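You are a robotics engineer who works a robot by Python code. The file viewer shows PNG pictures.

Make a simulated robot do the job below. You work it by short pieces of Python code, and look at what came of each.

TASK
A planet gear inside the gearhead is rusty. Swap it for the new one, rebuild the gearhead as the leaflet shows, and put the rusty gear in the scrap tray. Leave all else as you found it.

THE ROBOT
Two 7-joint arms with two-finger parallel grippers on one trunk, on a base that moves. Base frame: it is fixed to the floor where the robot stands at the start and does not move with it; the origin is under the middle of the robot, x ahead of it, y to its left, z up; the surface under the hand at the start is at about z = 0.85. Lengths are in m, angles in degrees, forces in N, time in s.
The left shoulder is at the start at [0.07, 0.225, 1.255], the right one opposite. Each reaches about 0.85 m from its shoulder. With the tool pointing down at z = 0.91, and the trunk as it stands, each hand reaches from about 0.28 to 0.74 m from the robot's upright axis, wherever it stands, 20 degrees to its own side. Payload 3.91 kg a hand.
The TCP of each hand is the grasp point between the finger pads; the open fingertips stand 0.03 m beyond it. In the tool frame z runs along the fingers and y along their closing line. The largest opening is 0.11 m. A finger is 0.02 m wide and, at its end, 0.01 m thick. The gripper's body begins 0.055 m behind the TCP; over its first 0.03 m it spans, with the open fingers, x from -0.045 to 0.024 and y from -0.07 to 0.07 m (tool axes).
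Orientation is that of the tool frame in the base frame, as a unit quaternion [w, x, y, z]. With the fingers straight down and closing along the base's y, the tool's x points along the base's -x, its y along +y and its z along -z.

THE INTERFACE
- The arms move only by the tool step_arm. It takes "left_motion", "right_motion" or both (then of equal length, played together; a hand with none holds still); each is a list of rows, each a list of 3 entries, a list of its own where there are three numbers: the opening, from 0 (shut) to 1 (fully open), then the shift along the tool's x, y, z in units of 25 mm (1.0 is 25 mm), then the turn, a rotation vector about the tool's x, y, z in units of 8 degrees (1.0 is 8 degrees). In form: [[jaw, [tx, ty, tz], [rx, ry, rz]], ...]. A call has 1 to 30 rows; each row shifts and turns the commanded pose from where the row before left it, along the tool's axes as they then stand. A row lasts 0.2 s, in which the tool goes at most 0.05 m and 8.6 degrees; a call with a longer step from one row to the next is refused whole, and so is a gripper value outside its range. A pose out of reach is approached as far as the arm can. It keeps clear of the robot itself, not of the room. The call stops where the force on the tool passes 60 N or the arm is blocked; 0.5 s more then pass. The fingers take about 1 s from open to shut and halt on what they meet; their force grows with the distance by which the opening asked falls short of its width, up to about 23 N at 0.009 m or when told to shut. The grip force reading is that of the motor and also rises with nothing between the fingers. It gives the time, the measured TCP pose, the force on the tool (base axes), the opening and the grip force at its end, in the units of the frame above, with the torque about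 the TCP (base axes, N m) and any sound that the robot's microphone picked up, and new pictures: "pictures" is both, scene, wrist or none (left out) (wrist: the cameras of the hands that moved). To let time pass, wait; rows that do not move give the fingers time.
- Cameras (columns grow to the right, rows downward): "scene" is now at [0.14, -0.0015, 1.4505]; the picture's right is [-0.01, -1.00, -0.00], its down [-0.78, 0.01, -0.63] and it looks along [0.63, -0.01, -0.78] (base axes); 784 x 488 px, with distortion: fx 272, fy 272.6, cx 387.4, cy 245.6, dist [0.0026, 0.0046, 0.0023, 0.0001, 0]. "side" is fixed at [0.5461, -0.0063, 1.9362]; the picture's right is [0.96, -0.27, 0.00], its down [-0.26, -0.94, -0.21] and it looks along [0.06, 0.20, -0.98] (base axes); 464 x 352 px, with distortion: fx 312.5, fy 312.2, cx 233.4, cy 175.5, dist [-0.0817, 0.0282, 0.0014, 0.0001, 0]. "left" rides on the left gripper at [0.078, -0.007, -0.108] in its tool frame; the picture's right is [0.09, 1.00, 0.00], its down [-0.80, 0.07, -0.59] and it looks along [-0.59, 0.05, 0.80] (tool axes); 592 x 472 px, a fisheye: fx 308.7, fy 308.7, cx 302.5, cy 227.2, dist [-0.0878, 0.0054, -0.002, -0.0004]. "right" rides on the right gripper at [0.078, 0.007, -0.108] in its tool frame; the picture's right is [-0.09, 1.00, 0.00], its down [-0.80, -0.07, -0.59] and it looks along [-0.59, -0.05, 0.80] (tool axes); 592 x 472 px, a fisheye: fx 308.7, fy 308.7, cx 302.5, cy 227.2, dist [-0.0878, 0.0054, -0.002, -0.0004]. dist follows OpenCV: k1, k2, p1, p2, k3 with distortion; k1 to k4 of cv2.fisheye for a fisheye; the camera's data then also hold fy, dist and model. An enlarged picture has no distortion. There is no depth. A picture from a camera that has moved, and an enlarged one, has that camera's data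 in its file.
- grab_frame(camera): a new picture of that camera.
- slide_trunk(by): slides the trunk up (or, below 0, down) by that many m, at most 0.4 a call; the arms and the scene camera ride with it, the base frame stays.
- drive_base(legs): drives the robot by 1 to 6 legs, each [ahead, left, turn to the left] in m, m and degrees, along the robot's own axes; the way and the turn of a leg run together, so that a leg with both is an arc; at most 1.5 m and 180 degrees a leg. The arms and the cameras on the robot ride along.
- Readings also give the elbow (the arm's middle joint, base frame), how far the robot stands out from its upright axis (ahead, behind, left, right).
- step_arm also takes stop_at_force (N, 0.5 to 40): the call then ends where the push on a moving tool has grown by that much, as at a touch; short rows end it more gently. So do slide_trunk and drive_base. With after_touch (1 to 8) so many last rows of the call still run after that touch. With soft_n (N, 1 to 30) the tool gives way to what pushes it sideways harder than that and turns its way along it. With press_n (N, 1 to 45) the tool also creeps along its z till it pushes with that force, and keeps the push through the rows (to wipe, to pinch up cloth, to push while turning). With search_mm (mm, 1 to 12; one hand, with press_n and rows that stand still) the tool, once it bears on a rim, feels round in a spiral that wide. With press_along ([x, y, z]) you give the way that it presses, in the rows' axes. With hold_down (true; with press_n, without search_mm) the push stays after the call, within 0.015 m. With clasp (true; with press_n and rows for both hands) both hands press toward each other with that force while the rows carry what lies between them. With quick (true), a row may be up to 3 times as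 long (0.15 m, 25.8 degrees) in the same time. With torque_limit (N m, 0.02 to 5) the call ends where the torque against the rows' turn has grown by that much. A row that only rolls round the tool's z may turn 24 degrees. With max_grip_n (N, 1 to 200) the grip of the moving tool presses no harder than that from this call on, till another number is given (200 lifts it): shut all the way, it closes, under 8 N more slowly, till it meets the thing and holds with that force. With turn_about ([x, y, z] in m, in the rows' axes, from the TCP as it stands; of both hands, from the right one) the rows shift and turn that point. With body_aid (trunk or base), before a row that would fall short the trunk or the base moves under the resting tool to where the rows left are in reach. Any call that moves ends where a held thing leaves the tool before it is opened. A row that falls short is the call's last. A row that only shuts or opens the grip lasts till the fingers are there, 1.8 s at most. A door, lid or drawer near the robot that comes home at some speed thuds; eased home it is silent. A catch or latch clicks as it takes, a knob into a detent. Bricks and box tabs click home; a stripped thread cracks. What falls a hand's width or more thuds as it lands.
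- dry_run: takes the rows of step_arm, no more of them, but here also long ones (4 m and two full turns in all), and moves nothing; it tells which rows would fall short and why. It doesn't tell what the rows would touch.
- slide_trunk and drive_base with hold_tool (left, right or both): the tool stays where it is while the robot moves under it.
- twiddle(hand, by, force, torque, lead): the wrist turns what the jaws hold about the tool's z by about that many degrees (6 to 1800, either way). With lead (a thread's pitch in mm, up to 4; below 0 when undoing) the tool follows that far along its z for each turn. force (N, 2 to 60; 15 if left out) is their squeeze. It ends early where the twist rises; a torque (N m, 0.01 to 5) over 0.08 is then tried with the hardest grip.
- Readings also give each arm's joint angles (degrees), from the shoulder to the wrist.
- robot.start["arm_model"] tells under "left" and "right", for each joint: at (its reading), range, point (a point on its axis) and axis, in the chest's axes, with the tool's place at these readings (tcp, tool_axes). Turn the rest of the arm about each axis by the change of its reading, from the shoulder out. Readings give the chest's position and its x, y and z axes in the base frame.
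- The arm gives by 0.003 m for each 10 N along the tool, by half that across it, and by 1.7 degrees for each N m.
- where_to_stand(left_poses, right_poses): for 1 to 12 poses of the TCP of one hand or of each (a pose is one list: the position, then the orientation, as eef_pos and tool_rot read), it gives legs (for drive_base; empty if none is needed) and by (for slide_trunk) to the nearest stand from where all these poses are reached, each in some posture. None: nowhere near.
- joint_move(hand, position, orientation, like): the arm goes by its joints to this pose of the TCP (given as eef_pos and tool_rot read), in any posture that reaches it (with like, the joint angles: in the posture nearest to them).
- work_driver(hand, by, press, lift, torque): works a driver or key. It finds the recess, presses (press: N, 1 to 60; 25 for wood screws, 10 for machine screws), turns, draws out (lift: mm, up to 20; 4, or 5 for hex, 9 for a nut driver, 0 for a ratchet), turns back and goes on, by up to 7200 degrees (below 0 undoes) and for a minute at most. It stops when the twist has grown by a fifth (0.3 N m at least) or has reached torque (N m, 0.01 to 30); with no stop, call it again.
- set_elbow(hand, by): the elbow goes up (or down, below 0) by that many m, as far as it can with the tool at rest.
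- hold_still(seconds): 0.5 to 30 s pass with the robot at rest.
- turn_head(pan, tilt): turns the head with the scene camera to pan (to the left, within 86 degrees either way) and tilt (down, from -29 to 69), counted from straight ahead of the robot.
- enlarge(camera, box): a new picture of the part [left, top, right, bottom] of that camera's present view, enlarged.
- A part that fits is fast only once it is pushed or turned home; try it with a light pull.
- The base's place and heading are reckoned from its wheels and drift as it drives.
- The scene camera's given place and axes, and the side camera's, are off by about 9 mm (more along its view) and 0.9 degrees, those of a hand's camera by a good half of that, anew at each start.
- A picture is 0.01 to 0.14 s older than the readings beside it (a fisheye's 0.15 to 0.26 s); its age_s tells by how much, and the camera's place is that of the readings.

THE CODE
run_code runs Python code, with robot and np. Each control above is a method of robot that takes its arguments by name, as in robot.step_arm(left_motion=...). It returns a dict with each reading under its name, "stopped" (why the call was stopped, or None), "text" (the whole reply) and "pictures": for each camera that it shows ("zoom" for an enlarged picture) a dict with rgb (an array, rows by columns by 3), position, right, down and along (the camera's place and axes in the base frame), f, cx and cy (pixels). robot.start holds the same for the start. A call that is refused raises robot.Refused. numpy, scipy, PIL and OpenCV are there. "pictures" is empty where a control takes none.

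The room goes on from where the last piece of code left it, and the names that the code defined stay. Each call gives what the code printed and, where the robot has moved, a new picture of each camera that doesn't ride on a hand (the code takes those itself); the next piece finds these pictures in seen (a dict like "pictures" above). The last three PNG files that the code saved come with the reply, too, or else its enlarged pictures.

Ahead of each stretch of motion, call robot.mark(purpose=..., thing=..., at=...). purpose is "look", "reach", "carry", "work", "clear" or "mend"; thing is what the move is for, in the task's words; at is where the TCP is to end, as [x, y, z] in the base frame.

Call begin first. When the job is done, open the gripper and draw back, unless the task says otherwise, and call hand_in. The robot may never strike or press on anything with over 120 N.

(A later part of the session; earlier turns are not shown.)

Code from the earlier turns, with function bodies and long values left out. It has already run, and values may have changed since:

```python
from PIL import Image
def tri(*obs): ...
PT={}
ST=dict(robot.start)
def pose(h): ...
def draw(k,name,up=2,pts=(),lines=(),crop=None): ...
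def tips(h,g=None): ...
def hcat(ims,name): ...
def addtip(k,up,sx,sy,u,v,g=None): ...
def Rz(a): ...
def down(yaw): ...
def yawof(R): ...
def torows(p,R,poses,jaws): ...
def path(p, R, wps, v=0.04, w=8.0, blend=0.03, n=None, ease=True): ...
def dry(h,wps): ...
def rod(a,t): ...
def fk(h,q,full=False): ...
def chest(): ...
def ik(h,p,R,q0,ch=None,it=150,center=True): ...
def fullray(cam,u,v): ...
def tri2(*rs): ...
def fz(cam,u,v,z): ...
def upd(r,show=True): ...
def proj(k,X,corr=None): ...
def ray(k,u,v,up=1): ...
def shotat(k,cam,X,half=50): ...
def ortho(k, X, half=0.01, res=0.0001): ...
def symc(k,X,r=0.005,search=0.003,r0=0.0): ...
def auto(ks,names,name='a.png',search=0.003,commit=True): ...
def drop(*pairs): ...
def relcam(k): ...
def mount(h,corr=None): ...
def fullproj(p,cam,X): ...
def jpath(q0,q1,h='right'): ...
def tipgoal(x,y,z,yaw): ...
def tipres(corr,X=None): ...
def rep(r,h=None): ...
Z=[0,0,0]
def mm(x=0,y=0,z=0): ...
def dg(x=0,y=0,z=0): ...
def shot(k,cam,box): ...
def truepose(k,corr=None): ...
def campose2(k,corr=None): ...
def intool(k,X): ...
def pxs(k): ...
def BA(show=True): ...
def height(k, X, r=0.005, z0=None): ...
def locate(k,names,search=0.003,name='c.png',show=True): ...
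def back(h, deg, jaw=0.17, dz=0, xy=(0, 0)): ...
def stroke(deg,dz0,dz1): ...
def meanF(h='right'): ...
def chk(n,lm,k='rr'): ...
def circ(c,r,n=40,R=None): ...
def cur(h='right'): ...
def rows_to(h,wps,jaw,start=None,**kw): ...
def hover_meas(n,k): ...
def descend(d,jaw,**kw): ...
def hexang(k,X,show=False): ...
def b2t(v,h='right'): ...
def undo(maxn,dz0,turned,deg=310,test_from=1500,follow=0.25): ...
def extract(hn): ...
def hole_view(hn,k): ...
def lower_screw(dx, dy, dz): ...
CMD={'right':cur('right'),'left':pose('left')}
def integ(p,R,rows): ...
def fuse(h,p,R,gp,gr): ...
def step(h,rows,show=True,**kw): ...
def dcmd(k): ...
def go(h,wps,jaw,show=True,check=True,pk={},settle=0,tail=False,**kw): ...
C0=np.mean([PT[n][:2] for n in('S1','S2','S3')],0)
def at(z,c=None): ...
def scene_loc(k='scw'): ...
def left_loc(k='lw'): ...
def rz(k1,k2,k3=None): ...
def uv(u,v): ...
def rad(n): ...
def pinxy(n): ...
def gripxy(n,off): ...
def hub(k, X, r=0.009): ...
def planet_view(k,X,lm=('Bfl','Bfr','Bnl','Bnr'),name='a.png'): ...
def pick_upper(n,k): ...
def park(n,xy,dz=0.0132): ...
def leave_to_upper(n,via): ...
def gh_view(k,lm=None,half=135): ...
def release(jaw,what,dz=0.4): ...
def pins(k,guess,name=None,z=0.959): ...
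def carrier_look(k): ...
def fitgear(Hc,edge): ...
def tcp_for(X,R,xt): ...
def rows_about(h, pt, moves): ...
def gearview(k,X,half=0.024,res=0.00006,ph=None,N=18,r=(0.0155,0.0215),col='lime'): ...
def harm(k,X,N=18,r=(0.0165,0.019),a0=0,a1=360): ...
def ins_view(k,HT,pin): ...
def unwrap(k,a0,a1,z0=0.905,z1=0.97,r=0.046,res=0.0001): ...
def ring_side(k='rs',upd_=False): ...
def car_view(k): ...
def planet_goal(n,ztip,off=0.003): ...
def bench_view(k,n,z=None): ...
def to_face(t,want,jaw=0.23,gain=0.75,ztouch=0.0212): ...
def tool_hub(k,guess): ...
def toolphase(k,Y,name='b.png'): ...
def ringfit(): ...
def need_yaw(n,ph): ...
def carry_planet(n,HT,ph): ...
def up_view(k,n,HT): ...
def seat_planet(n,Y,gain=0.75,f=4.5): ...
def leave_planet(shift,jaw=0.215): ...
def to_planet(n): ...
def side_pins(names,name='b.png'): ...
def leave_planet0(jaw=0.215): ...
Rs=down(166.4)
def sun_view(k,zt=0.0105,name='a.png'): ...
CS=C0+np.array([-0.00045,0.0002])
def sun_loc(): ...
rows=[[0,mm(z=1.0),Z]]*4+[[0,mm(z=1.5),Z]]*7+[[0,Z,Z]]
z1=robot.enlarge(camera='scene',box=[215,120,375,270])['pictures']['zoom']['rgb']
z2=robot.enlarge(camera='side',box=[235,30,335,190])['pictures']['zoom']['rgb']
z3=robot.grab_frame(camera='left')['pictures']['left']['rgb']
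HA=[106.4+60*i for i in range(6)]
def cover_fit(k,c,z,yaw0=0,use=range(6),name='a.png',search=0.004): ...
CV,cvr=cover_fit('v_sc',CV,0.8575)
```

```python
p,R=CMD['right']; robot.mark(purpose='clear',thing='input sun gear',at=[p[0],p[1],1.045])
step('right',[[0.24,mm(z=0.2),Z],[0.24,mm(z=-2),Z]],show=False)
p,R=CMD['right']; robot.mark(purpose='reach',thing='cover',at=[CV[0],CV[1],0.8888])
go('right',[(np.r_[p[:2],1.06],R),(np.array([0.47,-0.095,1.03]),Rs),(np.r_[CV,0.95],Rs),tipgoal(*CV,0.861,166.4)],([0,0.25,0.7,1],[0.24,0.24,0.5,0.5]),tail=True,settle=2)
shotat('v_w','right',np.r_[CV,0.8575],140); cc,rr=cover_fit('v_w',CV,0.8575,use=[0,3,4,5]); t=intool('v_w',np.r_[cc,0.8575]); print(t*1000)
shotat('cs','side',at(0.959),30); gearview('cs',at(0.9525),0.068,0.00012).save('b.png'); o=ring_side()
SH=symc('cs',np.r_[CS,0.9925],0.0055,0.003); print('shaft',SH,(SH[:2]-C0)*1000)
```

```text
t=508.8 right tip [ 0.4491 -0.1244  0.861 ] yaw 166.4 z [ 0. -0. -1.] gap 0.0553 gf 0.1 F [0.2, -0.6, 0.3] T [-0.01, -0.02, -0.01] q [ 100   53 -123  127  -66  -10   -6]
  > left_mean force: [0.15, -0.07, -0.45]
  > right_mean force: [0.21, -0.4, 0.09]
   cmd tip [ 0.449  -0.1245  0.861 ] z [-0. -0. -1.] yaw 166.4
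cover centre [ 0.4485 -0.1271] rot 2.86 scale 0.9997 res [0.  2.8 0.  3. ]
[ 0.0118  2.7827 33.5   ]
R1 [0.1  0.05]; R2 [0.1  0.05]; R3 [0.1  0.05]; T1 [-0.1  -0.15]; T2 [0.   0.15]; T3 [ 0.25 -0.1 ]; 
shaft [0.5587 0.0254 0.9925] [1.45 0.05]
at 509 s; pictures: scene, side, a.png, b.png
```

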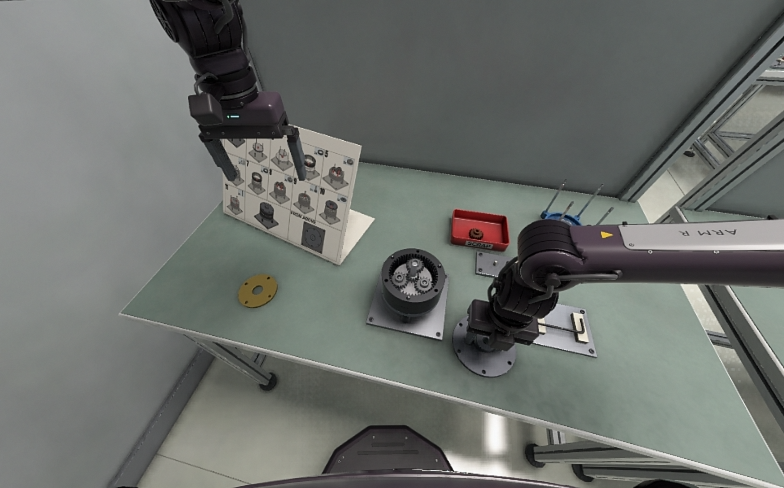

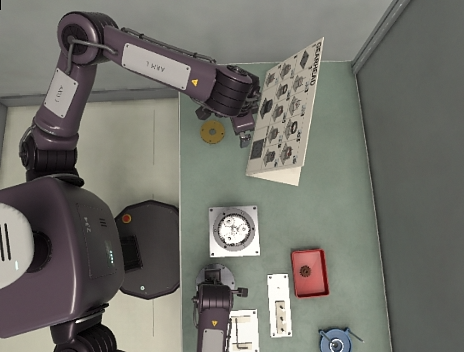

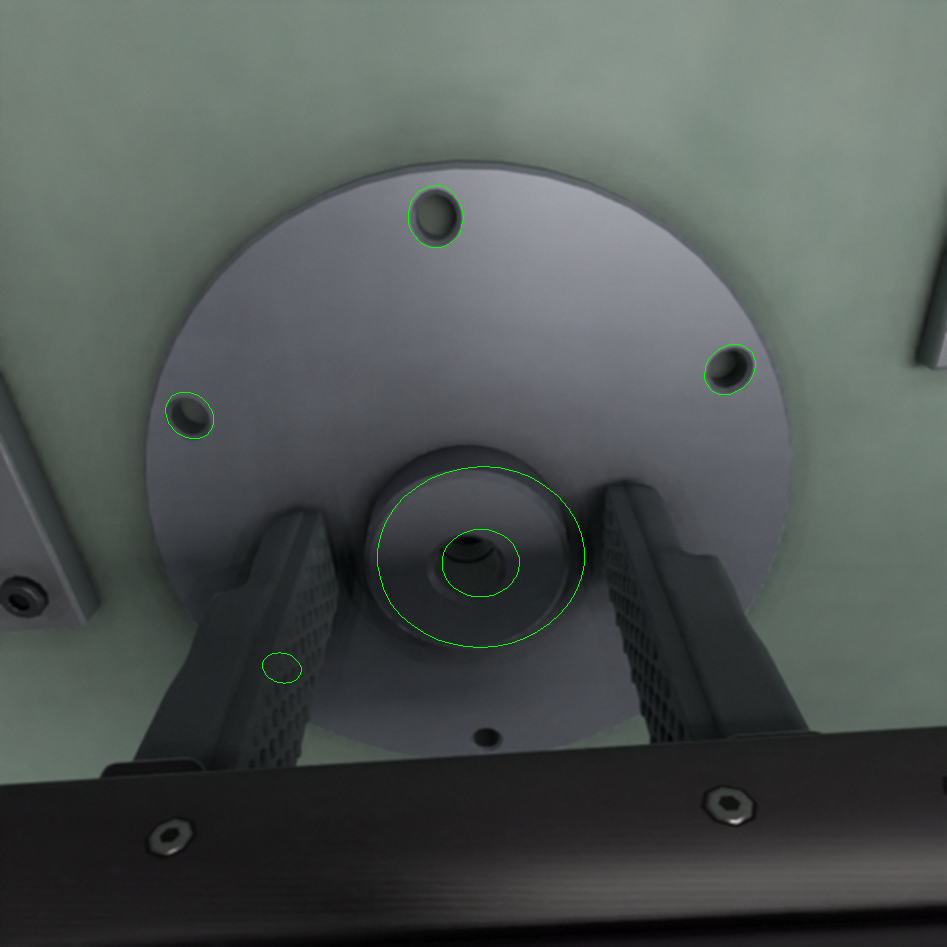

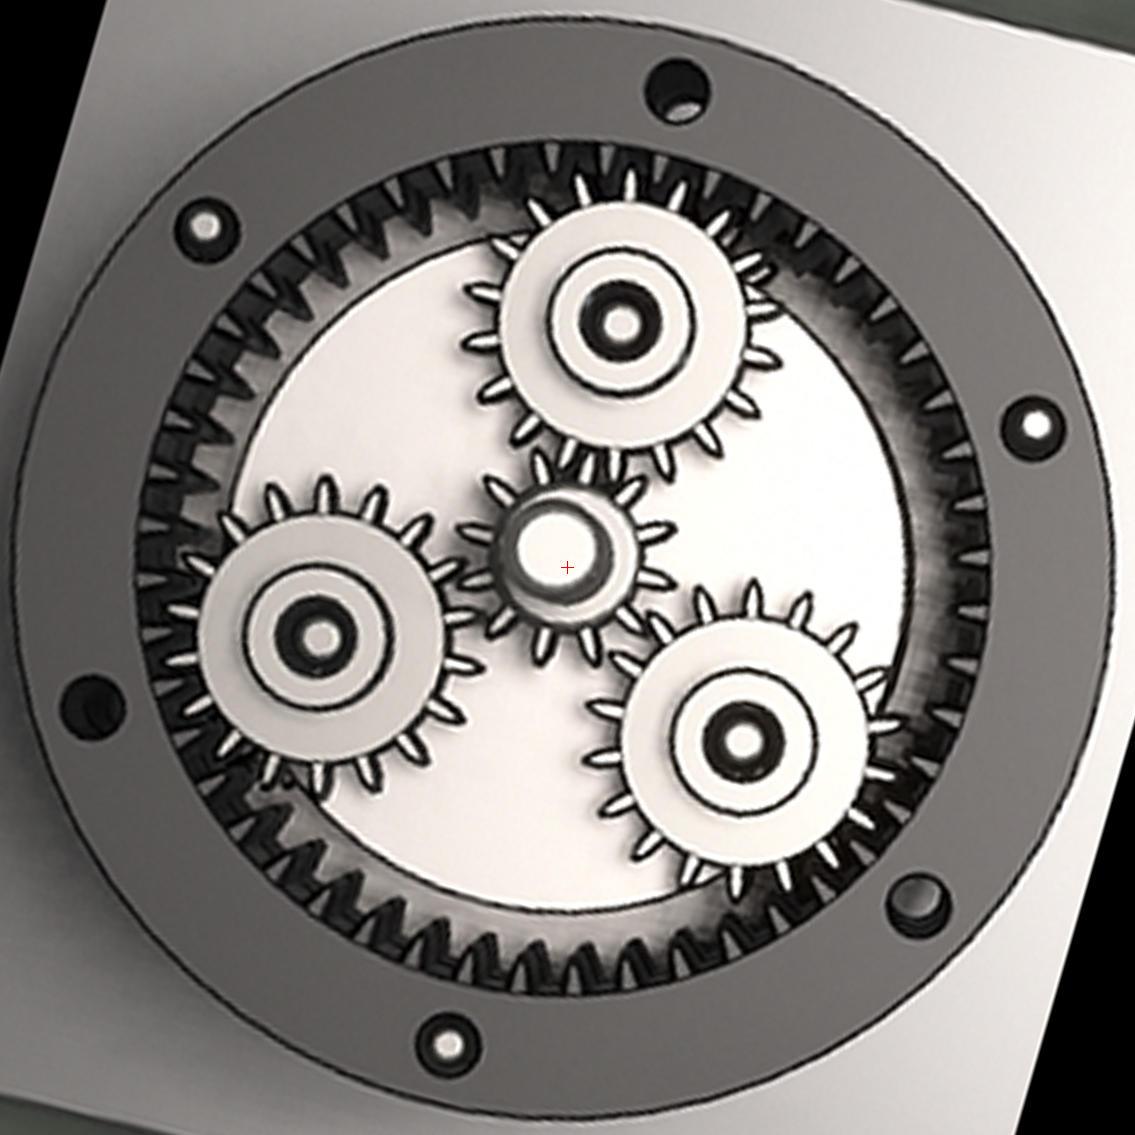

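```python
for n in('R1','R2','R3'): PT[n][:2]=o[n][:2]-[0.0001,0.00005]
cc,rr=cover_fit('v_w',CV,0.8575,use=[1,3,4,5],name=None); t=intool('v_w',np.r_[cc,0.8575]); print(t*1000)
r=step('right',[[0.44,mm(t[0]*500,t[1]*500,1.2),Z],[0.41,mm(0,0,1.0),Z],[0,Z,Z],[0,Z,Z]])
shotat('v_w','right',np.r_[CV,0.8575],140); cc,rr=cover_fit('v_w',CV,0.8575,use=[1,3,4,5]); t=intool('v_w',np.r_[cc,0.8575]); print(t*1000, rr-(yawof(truepose('v_w')[1])-166.4))
```

```text
cover centre [ 0.4492 -0.1246] rot -0.03 scale 0.9951 res [0.4 0.2 0.4 0.3]
[ 0.1818  0.1247 33.5   ]
t=509.9 right tip [ 0.4476 -0.125   0.858 ] yaw 166.3 z [-0.0037  0.0025 -1.    ] gap 0.0397 gf 22.5 F [0.2, 0.7, 1.7] T [-0.32, 0.06, 0.04] q [ 100   53 -123  127  -66  -10   -6]
  > left_mean force: [-0.23, 0.03, 0.06]
  > right_mean force: [0.21, -0.38, 2.2]
   cmd tip [ 0.4489 -0.1246  0.8587] z [-0.0004  0.0003 -1.    ] yaw 166.4
cover centre [ 0.4479 -0.125 ] rot -0.16 scale 0.9922 res [1.1 0.3 0.3 0.5]
[ 0.3245 -0.0668 30.499 ] -0.09226535687080994
at 510 s; pictures: scene, side, a.png
```

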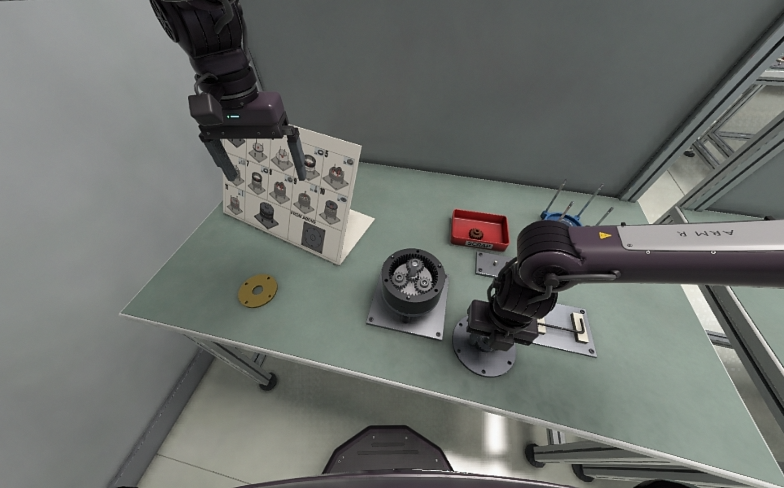

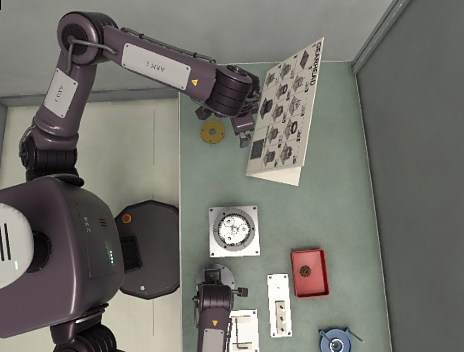

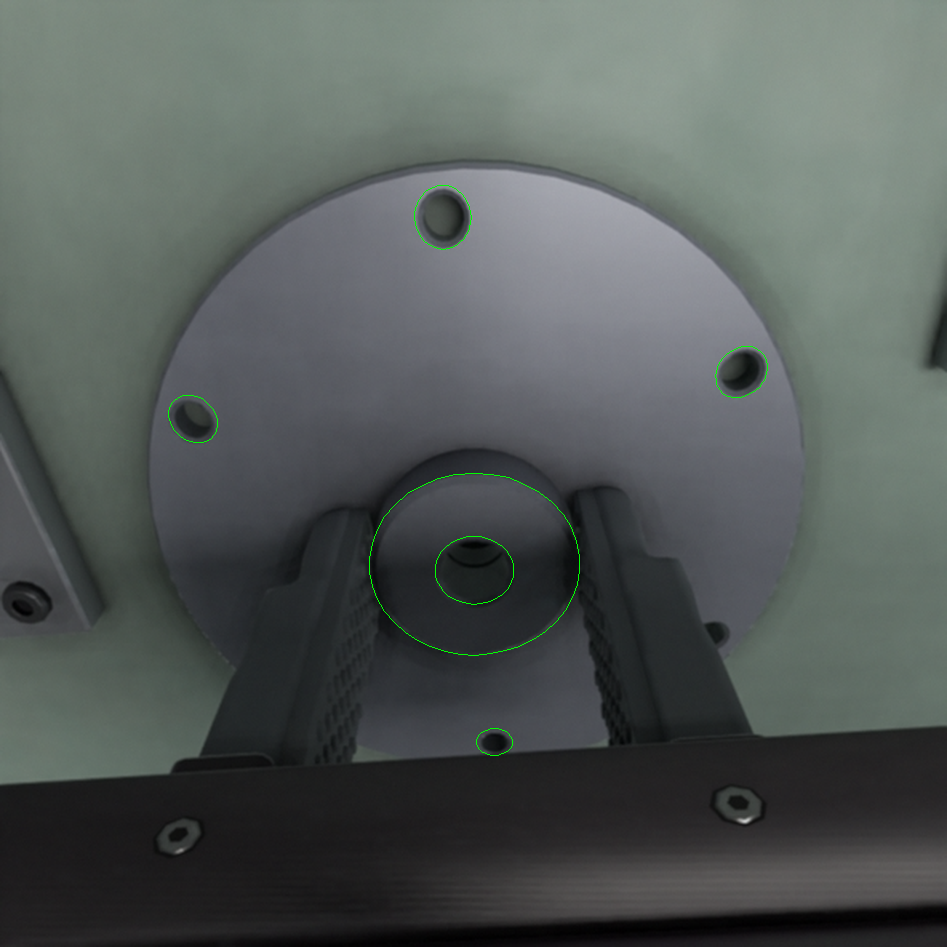

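```python
VT=np.array([0.0,0.0,0.0314]); Rv=down(166.5)
tg=(SH[:2]*0.6+C0*0.4)
robot.mark(purpose='carry',thing='cover',at=[C0[0],C0[1],1.0014])
r=step('right',[[0,mm(z=-a),Z] for a in (1.5,3,5,8)],show=False); print(r['stopped'],ST['right_ft_force'],ST['right_wrist_torque'])
p,R=CMD['right']; u=(tg-p[:2]); u/=np.linalg.norm(u)
go('right',[(np.r_[p[:2],1.02],Rv),(np.r_[p[:2]+0.04*u,1.06],Rv),(np.r_[tg-0.01*u,1.062],Rv),tipgoal(*tg,1.007,166.5)],0,pk=dict(v=0.028),tail=True,settle=2)
def cover_view(k,lm=('Bfl','Bfr','Hnl','Hfl')):
    shotat(k,'right',at(0.95),170); locate(k,list(lm),name=None); dcmd(k); p,R=truepose(k); X=p+R@VT
    cc,rr=cover_fit(k,X[:2],X[2],use=[1,3,4,5]); print('in tool',intool(k,np.r_[cc,X[2]])*1000,'vs C0',(cc-C0)*1000,'z top %.4f'%X[2]); return cc,rr
cc,rr=cover_view('v_w')
scene_loc(); p,R=truepose('v_w'); X=p+R@VT; shotat('v_sc','scene',X-[0,0,0.02],50); cover_fit('v_sc',X[:2],X[2],use=[0,1,2],name='b.png')
left_loc(); shotat('v_l','left',X-[0,0,0.02],50); draw('v_l','c.png',1.8,lines=[circ(X,0.0655),circ(X-[0,0,0.008],0.0655),circ(SH,0.005)])
```

```text
None [-0.5, 0.0, -3.0] [0.0, 0.02, 0.0]
t=516.5 right tip [0.5597 0.0254 1.0072] yaw 166.3 z [-0.004   0.0005 -1.    ] gap 0.0397 gf 23.1 F [-0.1, -0.4, -3.4] T [0.01, 0.01, -0.03] q [ 119   19 -115  104  -69   22    6]
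  > left_mean force: [0.0, -0.02, 0.02]
  > right_mean force: [0.14, 0.33, -3.11]
   cmd tip [0.5582 0.0254 1.007 ] z [-0.  0. -1.] yaw 166.5
locate v_w corr [-0.1  0.3 -0.4] [0.06 0.02 0.01] Bfl:0.2 Bfr:0.2 Hnl:0.4 tip [0.5595 0.0258 1.0068] z [-0.0044  0.0015 -1.    ]
true-cmd (tip) mm [ 1.4  0.4 -0.2] rot [ 0.08  0.25 -0.16]
cover centre [0.5599 0.0256] rot 0.16 scale 1.0000 res [0.4 0.5 0.2 0.3]
in tool [ 0.4239  0.144  31.398 ] vs C0 [2.6064 0.1733] z top 1.0054
locate scw corr [-0.2  0.  -0. ] [-0.    0.03  0.04] Bnl:0.2 Bnr:0.3 Hnl:0.1 Hfl:0.3 Hnr:0.1 Kfl:0.1
cover centre [0.5595 0.0254] rot -0.02 scale 1.0034 res [0.2 0.1 0.2]
locate lw corr [-0.1  0.2 -0.2] [ 0.05  0.02 -0.04] Bnl:0.2 Bnr:0.3 Bfl:0.5 Hnl:3.8 Hfl:0.7 Kfl:8.3 tip [0.6411 0.2866 1.1424] z [-0.0043  0.0008 -1.    ]
at 517 s; pictures: scene, side, a.png, b.png, c.png
```

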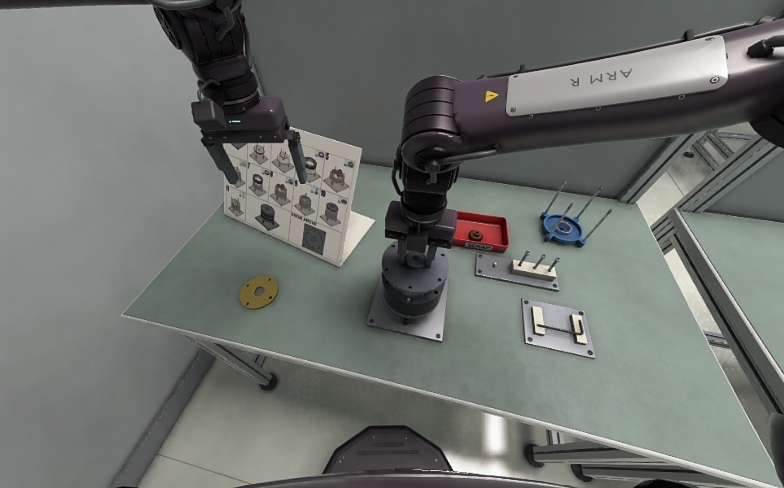

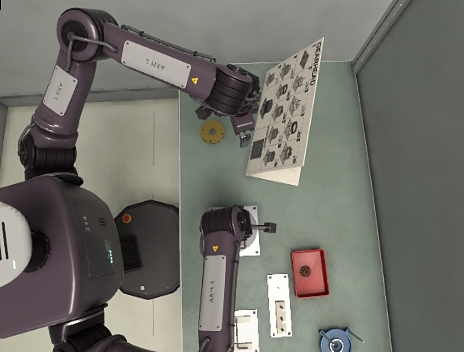

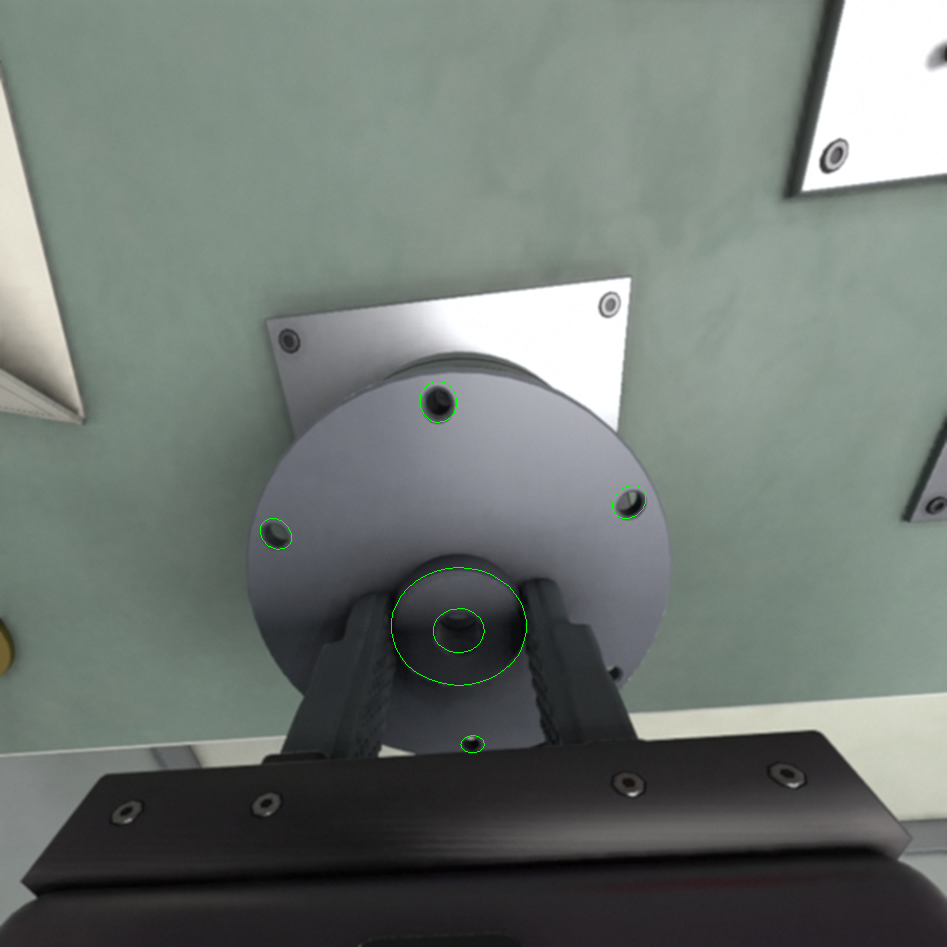

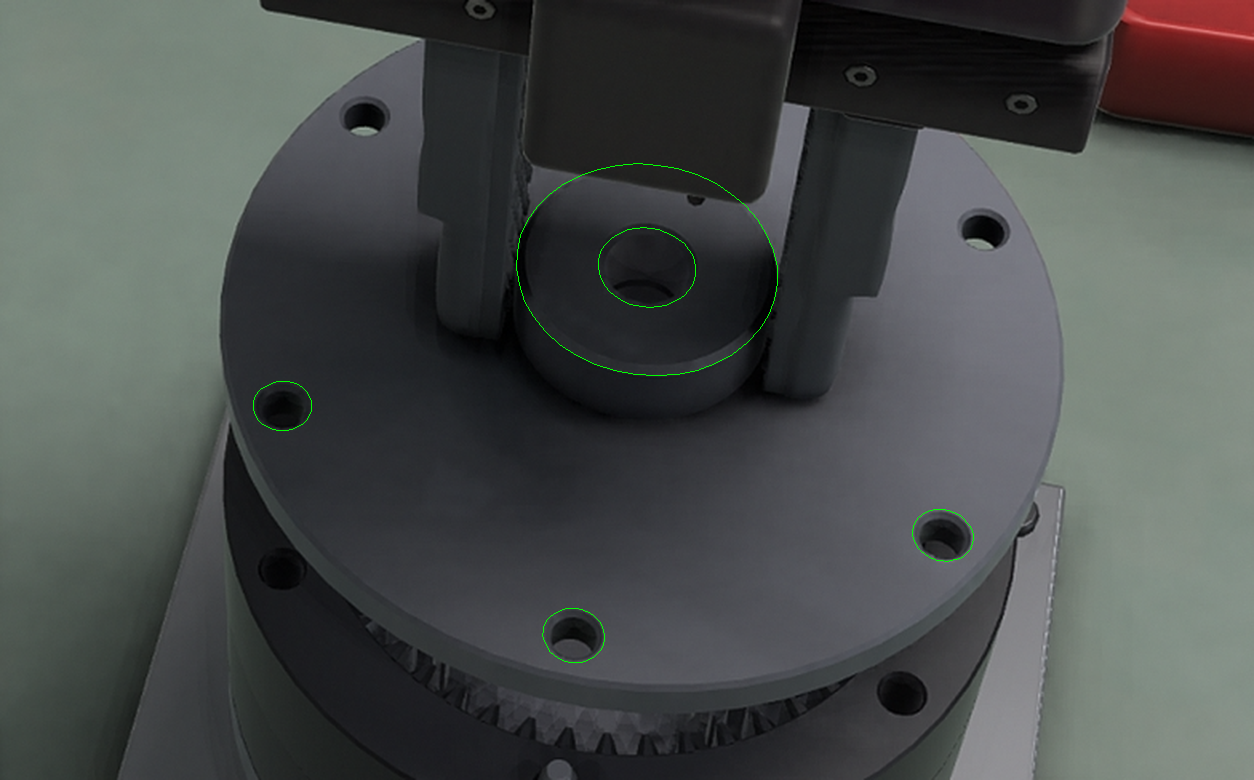

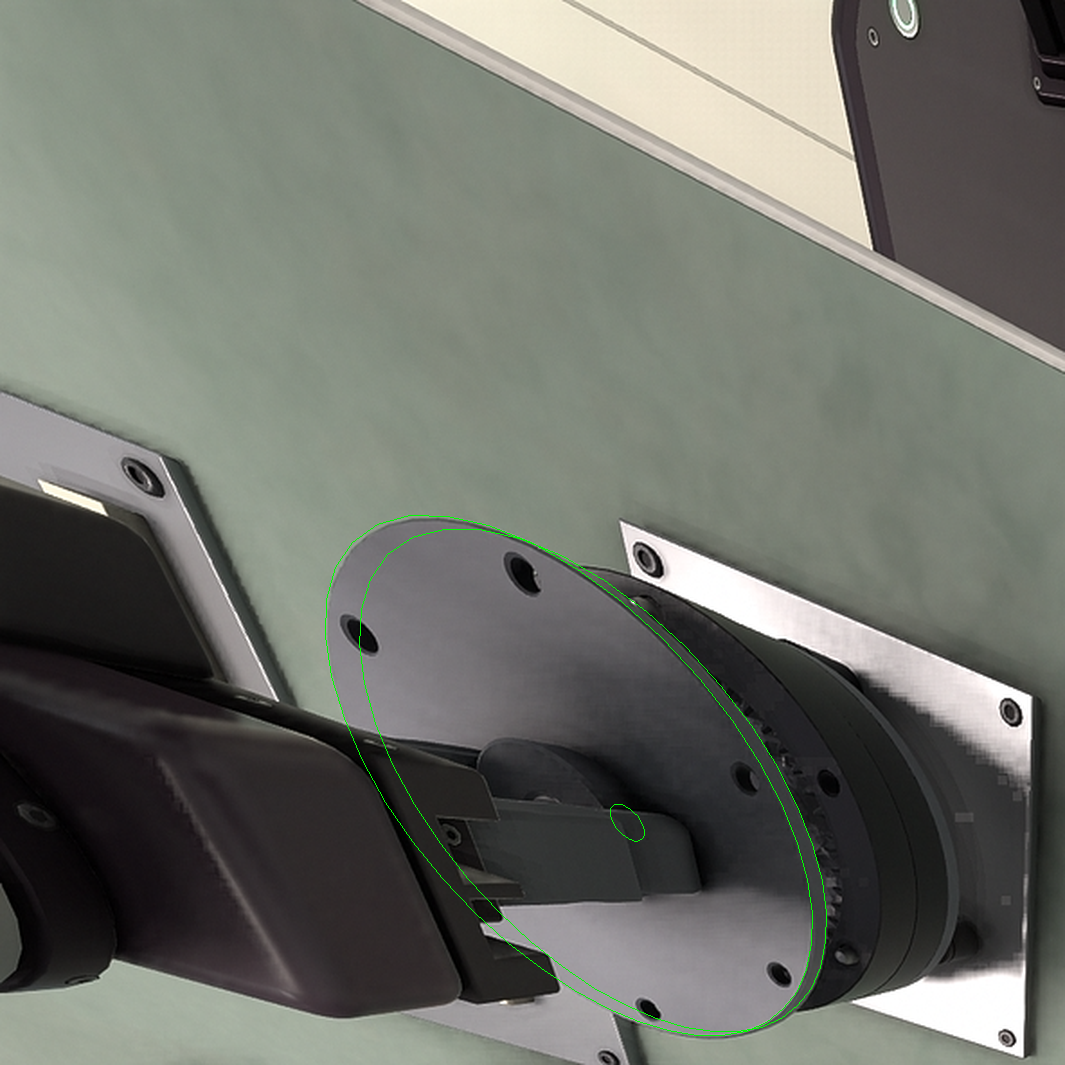

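```python
rows=[[0,mm(-0.3,0,1.2),Z],[0,mm(0,0,1.6),Z]]+[[0,mm(z=1.6),Z]]*4+[[0,mm(-0.3,0,2.5),Z],[0,mm(-0.2,0,3),Z]]+[[0,mm(z=3),Z]]*3+[[0,mm(z=2),Z],[0,mm(z=1),Z],[0,Z,Z],[0,Z,Z]]
r=step('right',rows,stop_at_force=4.5)
cc,rr=cover_view('v_w')
scene_loc(); p,R=truepose('v_w'); X=p+R@VT; shotat('v_sc','scene',X-[0,0,0.02],50); cs_,rs_=cover_fit('v_sc',X[:2],X[2],use=[0,1,2,3,5],name='b.png'); print((cs_-C0)*1000)
```

```text
t=519.7 right tip [0.5585 0.0254 0.9798] yaw 166.3 z [-0.004   0.0005 -1.    ] gap 0.0397 gf 22.6 F [-0.6, 0.7, -2.8] T [0.01, 0.0, 0.0] q [ 115   19 -117  104  -67   19    7]
  > left_mean force: [-0.21, -0.04, 0.12]
  > right_mean force: [0.16, 0.08, -3.14]
   cmd tip [0.5574 0.0256 0.9803] z [-0.  0. -1.] yaw 166.5
locate v_w corr [-1.3  0.3 -0.2] [0.04 0.1  0.  ] Bfl:0.3 Bfr:0.2 Hnl:0.2 tip [0.5571 0.0257 0.9796] z [-0.0057  0.0011 -1.    ]
true-cmd (tip) mm [-0.3  0.1 -0.7] rot [ 0.06  0.33 -0.17]
cover centre [0.5573 0.0255] rot 0.01 scale 1.0003 res [0.2 0.3 0.3 0.2]
in tool [ 0.2173  0.1561 31.3988] vs C0 [-0.0265  0.1237] z top 0.9782
locate scw corr [-0.1 -0.  -0.1] [-0.    0.03  0.03] Bnl:0.3 Bnr:0.2 Hnl:0.0 Hfl:0.4 Hnr:0.2 Kfl:0.1
cover centre [0.5566 0.0259] rot 0.12 scale 1.0002 res [0.4 0.2 0.1 0.1 0.2]
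[-0.6651  0.4705]
at 520 s; pictures: scene, side, a.png, b.png
```

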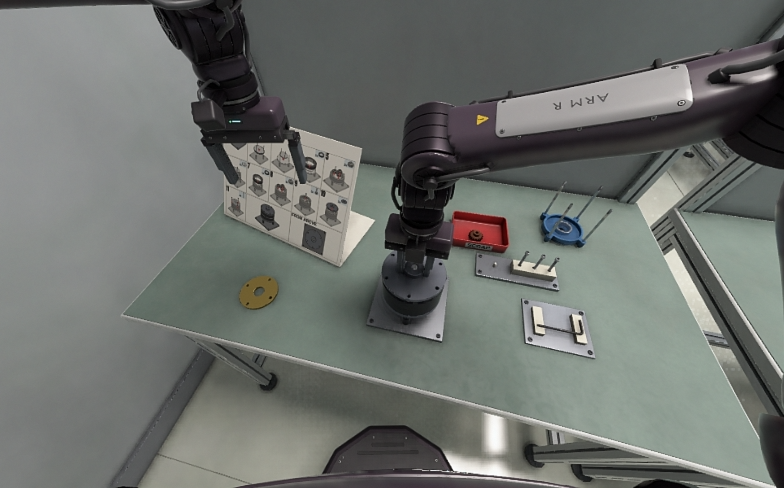

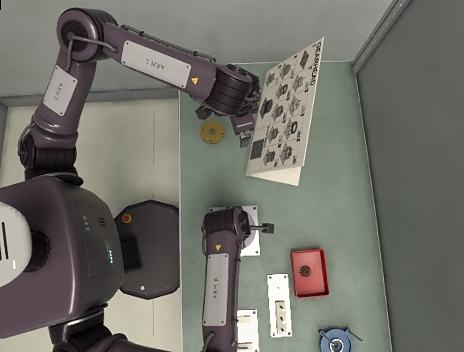

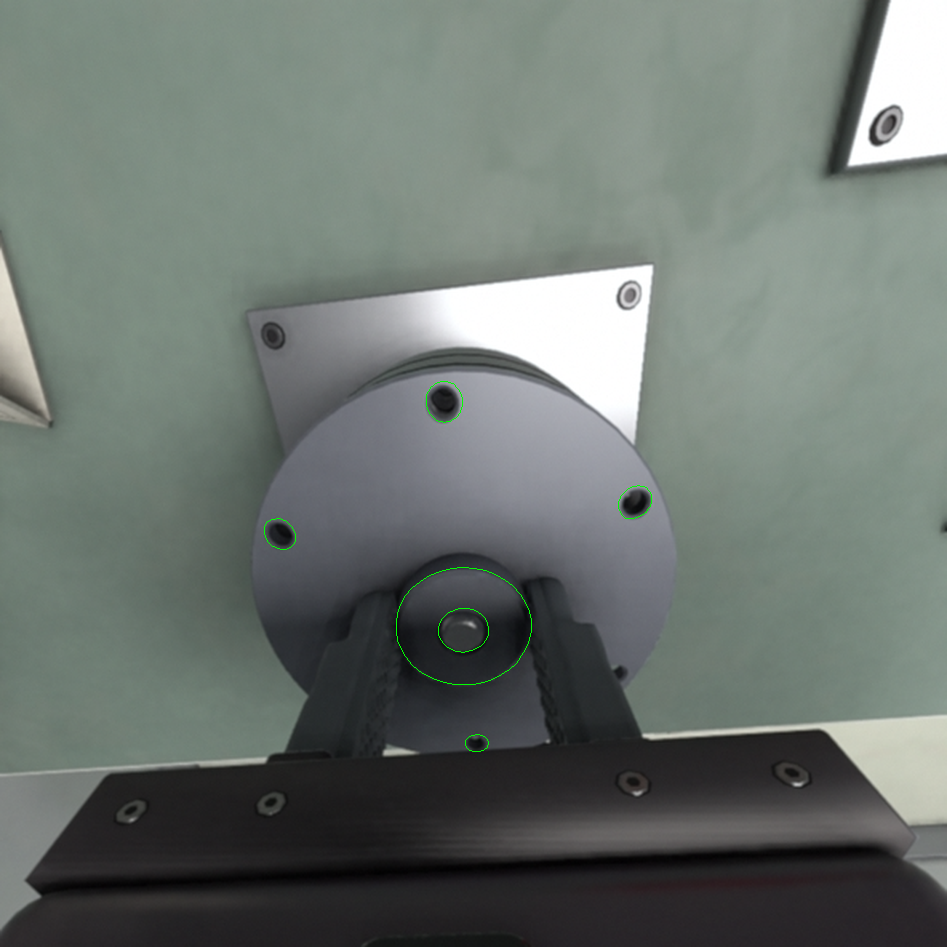

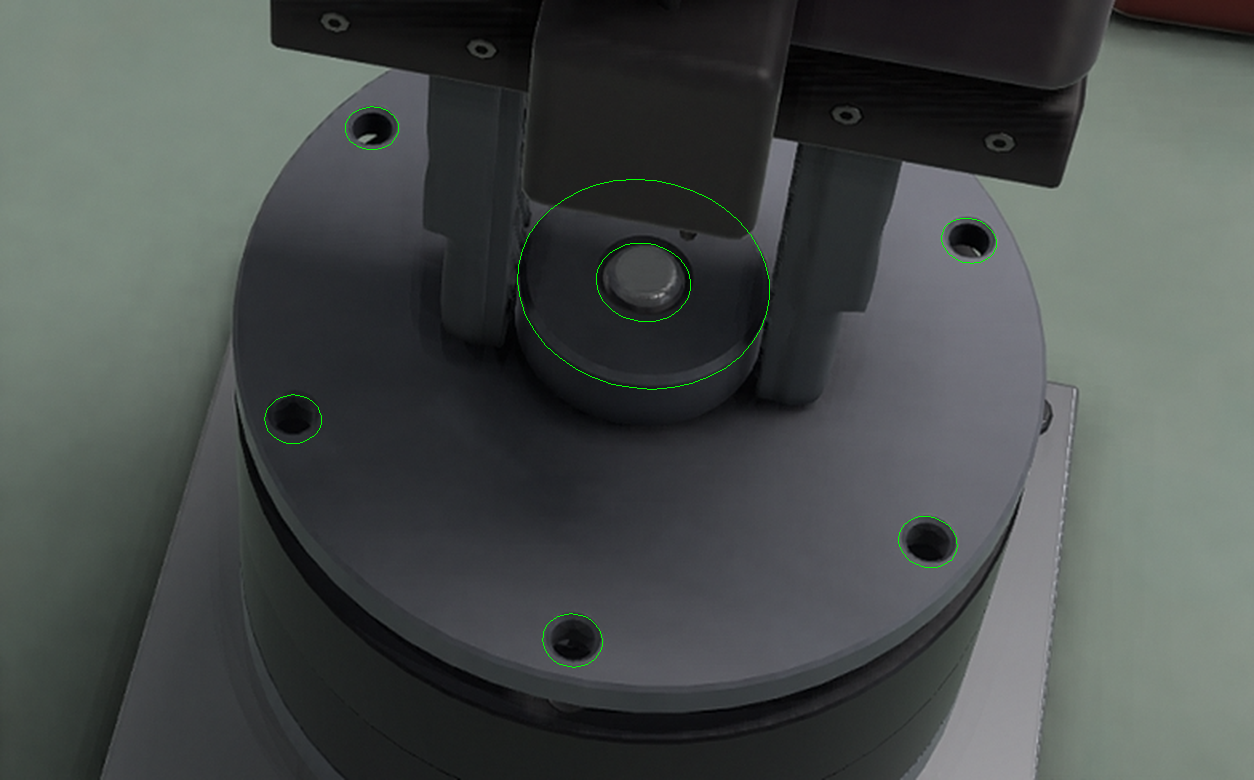

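```python
r=step('right',[[0,mm(z=1.3),Z]]*9+[[0,Z,Z]],stop_at_force=6)
cc,rr=cover_view('v_w')
scene_loc(); p,R=truepose('v_w'); X=p+R@VT; shotat('v_sc','scene',X-[0,0,0.02],50); cs_,rs_=cover_fit('v_sc',X[:2],0.970,use=[0,1,2,3,5],name='b.png'); print((cs_-C0)*1000)
shotat('v_l','left',at(0.95),40); draw('v_l','c.png',2)
```

```text
t=522.3 right tip [0.558  0.0259 0.9713] yaw 166.4 z [-0.006   0.0007 -1.    ] gap 0.0397 gf 23.4 F [-1.5, 1.2, -4.9] T [0.02, 0.05, 0.09] q [ 114   19 -117  104  -66   18    6]
  > stopped in row 10 (right hand): the force on the tool changed by as much as was asked; the commanded pose now lies on the row's line, as far along as the tool got
   cmd tip [0.5574 0.0256 0.9713] z [ 0. -0. -1.] yaw 166.5
locate v_w corr [-0.5 -0.4 -0.3] [-0.01  0.05 -0.  ] Bfl:0.4 Bfr:0.4 Hnl:0.3 tip [0.5575 0.0255 0.971 ] z [-0.0068  0.0005 -1.    ]
true-cmd (tip) mm [ 0.1 -0.1 -0.4] rot [ 0.03  0.39 -0.06]
cover centre [0.5575 0.0255] rot 0.12 scale 0.9998 res [0.5 0.5 0.  0.5]
in tool [ 0.052  -0.0213 31.3996] vs C0 [0.2568 0.1129] z top 0.9696
locate scw corr [-0.2 -0.  -0.1] [-0.01  0.04  0.04] Bnl:0.4 Bnr:0.1 Hnl:0.1 Hfl:0.3 Hnr:0.2 Kfl:0.1
cover centre [0.5557 0.0256] rot 0.20 scale 0.9970 res [1.3 0.2 1.3 0.2 0.1]
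[-1.6321  0.2044]
at 522 s; pictures: scene, side, a.png, b.png, c.png
```

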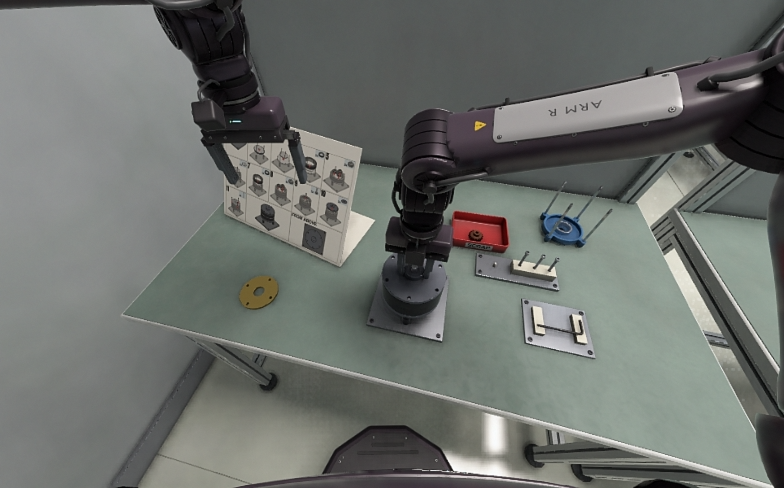

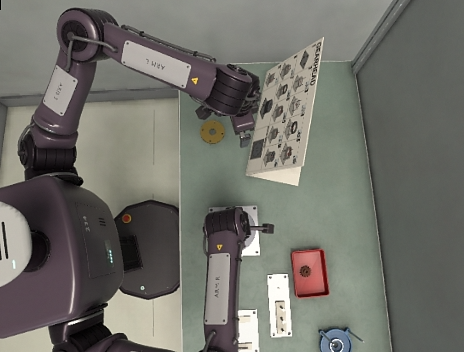

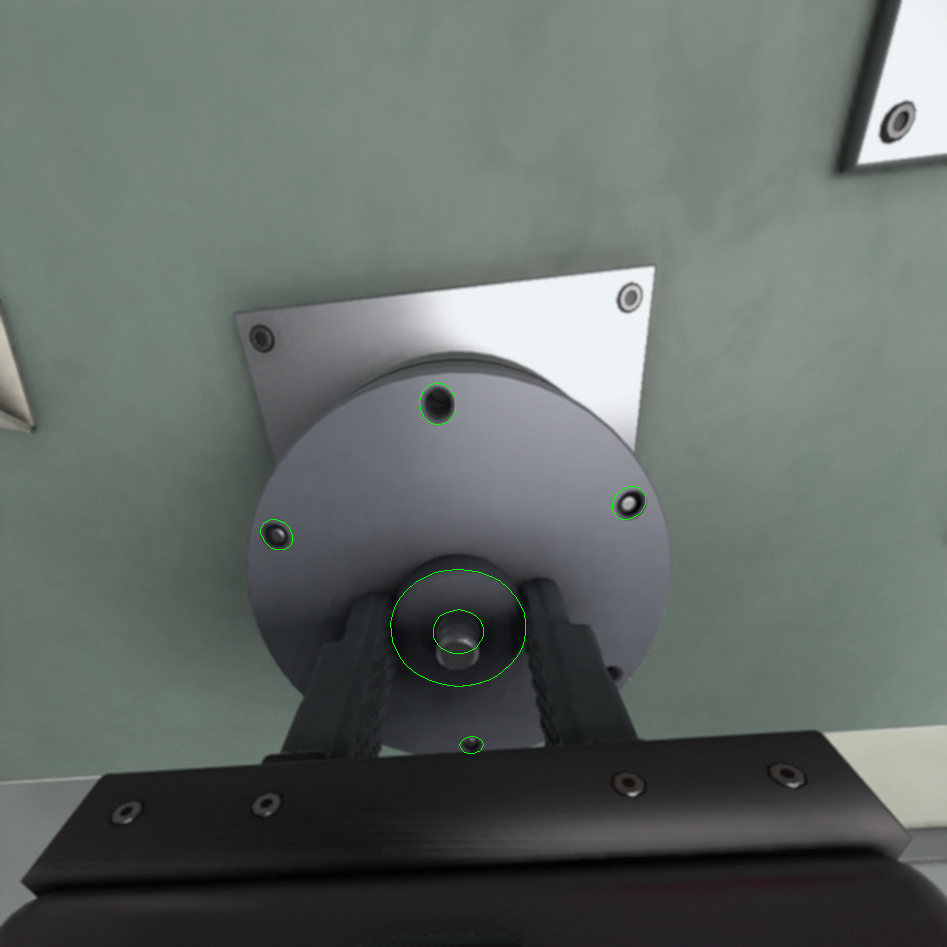

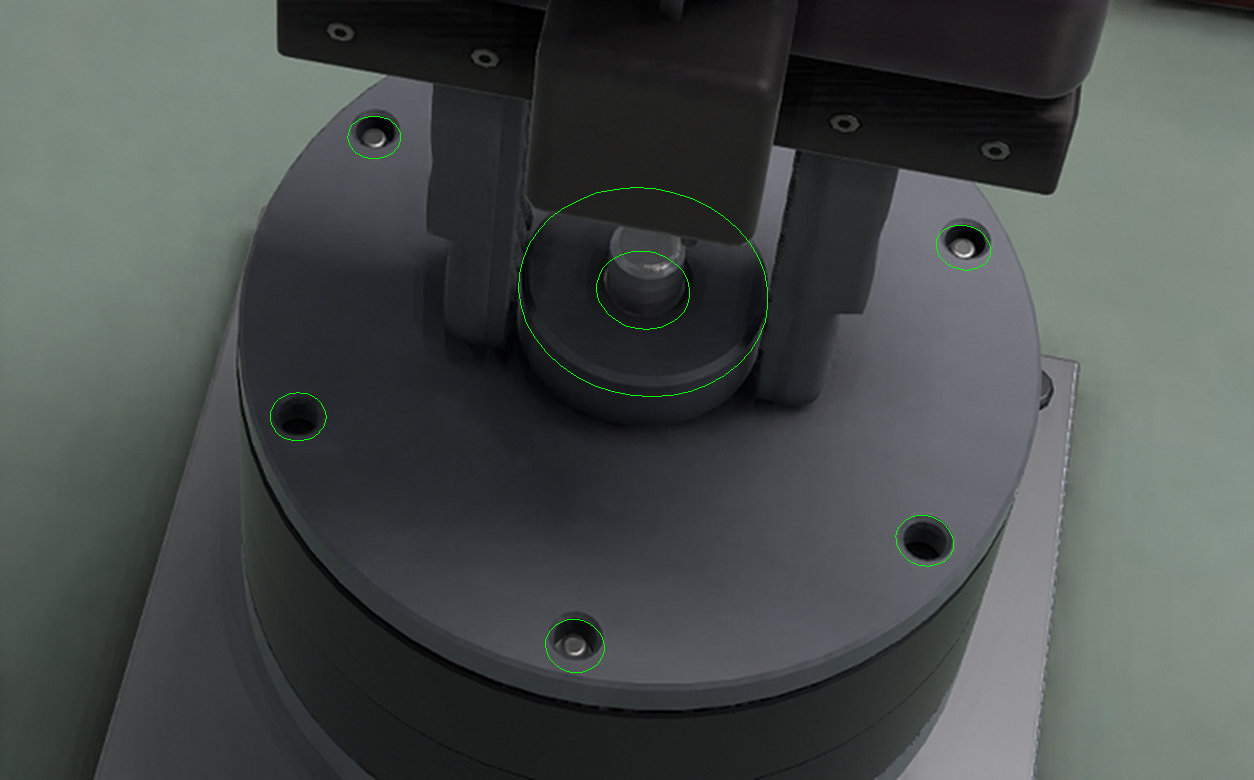

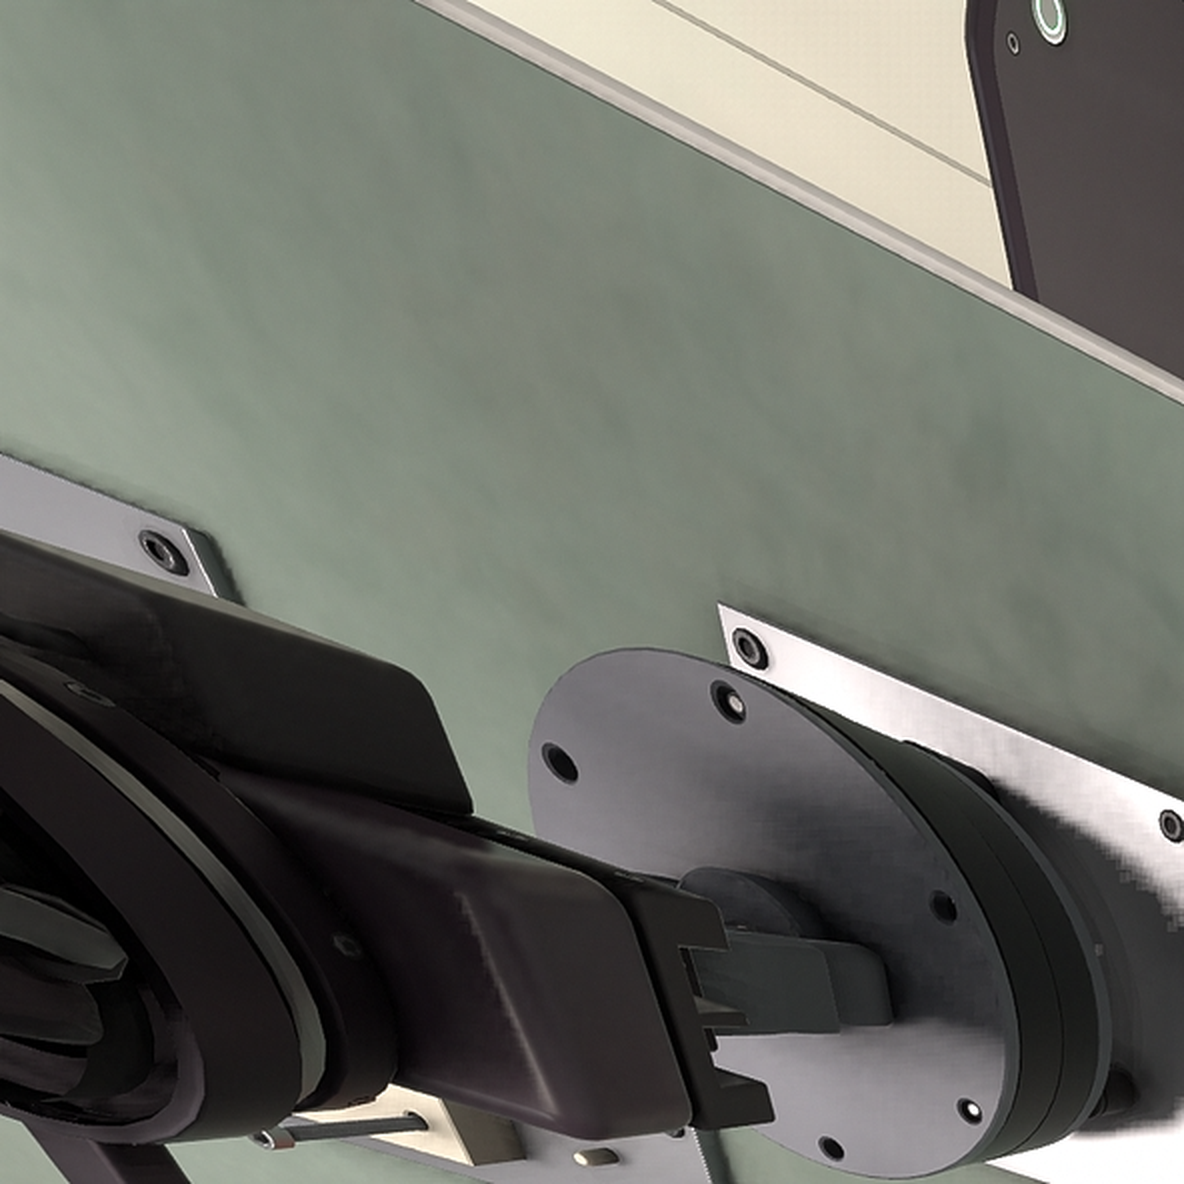

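```python
HD={}
shotat('h_sd','side',np.r_[PT['h2'][:2],0.93],22); shotat('h_sc','scene',np.r_[PT['h2'][:2],0.915],32)
for n in('h1','h2','h3'):
    a=symc('h_sd',np.r_[PT[n][:2],0.9345],0.005,0.005); b=symc('h_sc',np.r_[PT[n][:2],0.9345],0.005,0.005)
    X=tri(('h_sd',*proj('h_sd',a),1),('h_sc',*proj('h_sc',b),1)); HD[n]=X; print(n,a,b,X,(X-PT[n])*1000)
draw('h_sd','a.png',1.6,lines=[circ(X,0.0045) for X in HD.values()]); draw('h_sc','b.png',1.6,lines=[circ(X,0.0045) for X in HD.values()])
```

```text
h1 [ 0.6354 -0.2499  0.9345] [ 0.6346 -0.2496  0.9345] [ 0.6354 -0.2502  0.9334] [ 0.9087 -0.9388 50.2639]
h2 [ 0.6254 -0.2842  0.9345] [ 0.6246 -0.2838  0.9345] [ 0.6254 -0.2846  0.9334] [-0.752  -1.1263 50.251 ]
h3 [ 0.6166 -0.3132  0.9345] [ 0.6158 -0.3128  0.9345] [ 0.6166 -0.3137  0.9334] [-1.5596  3.6414 50.2396]
at 522 s; pictures: a.png, b.png
```

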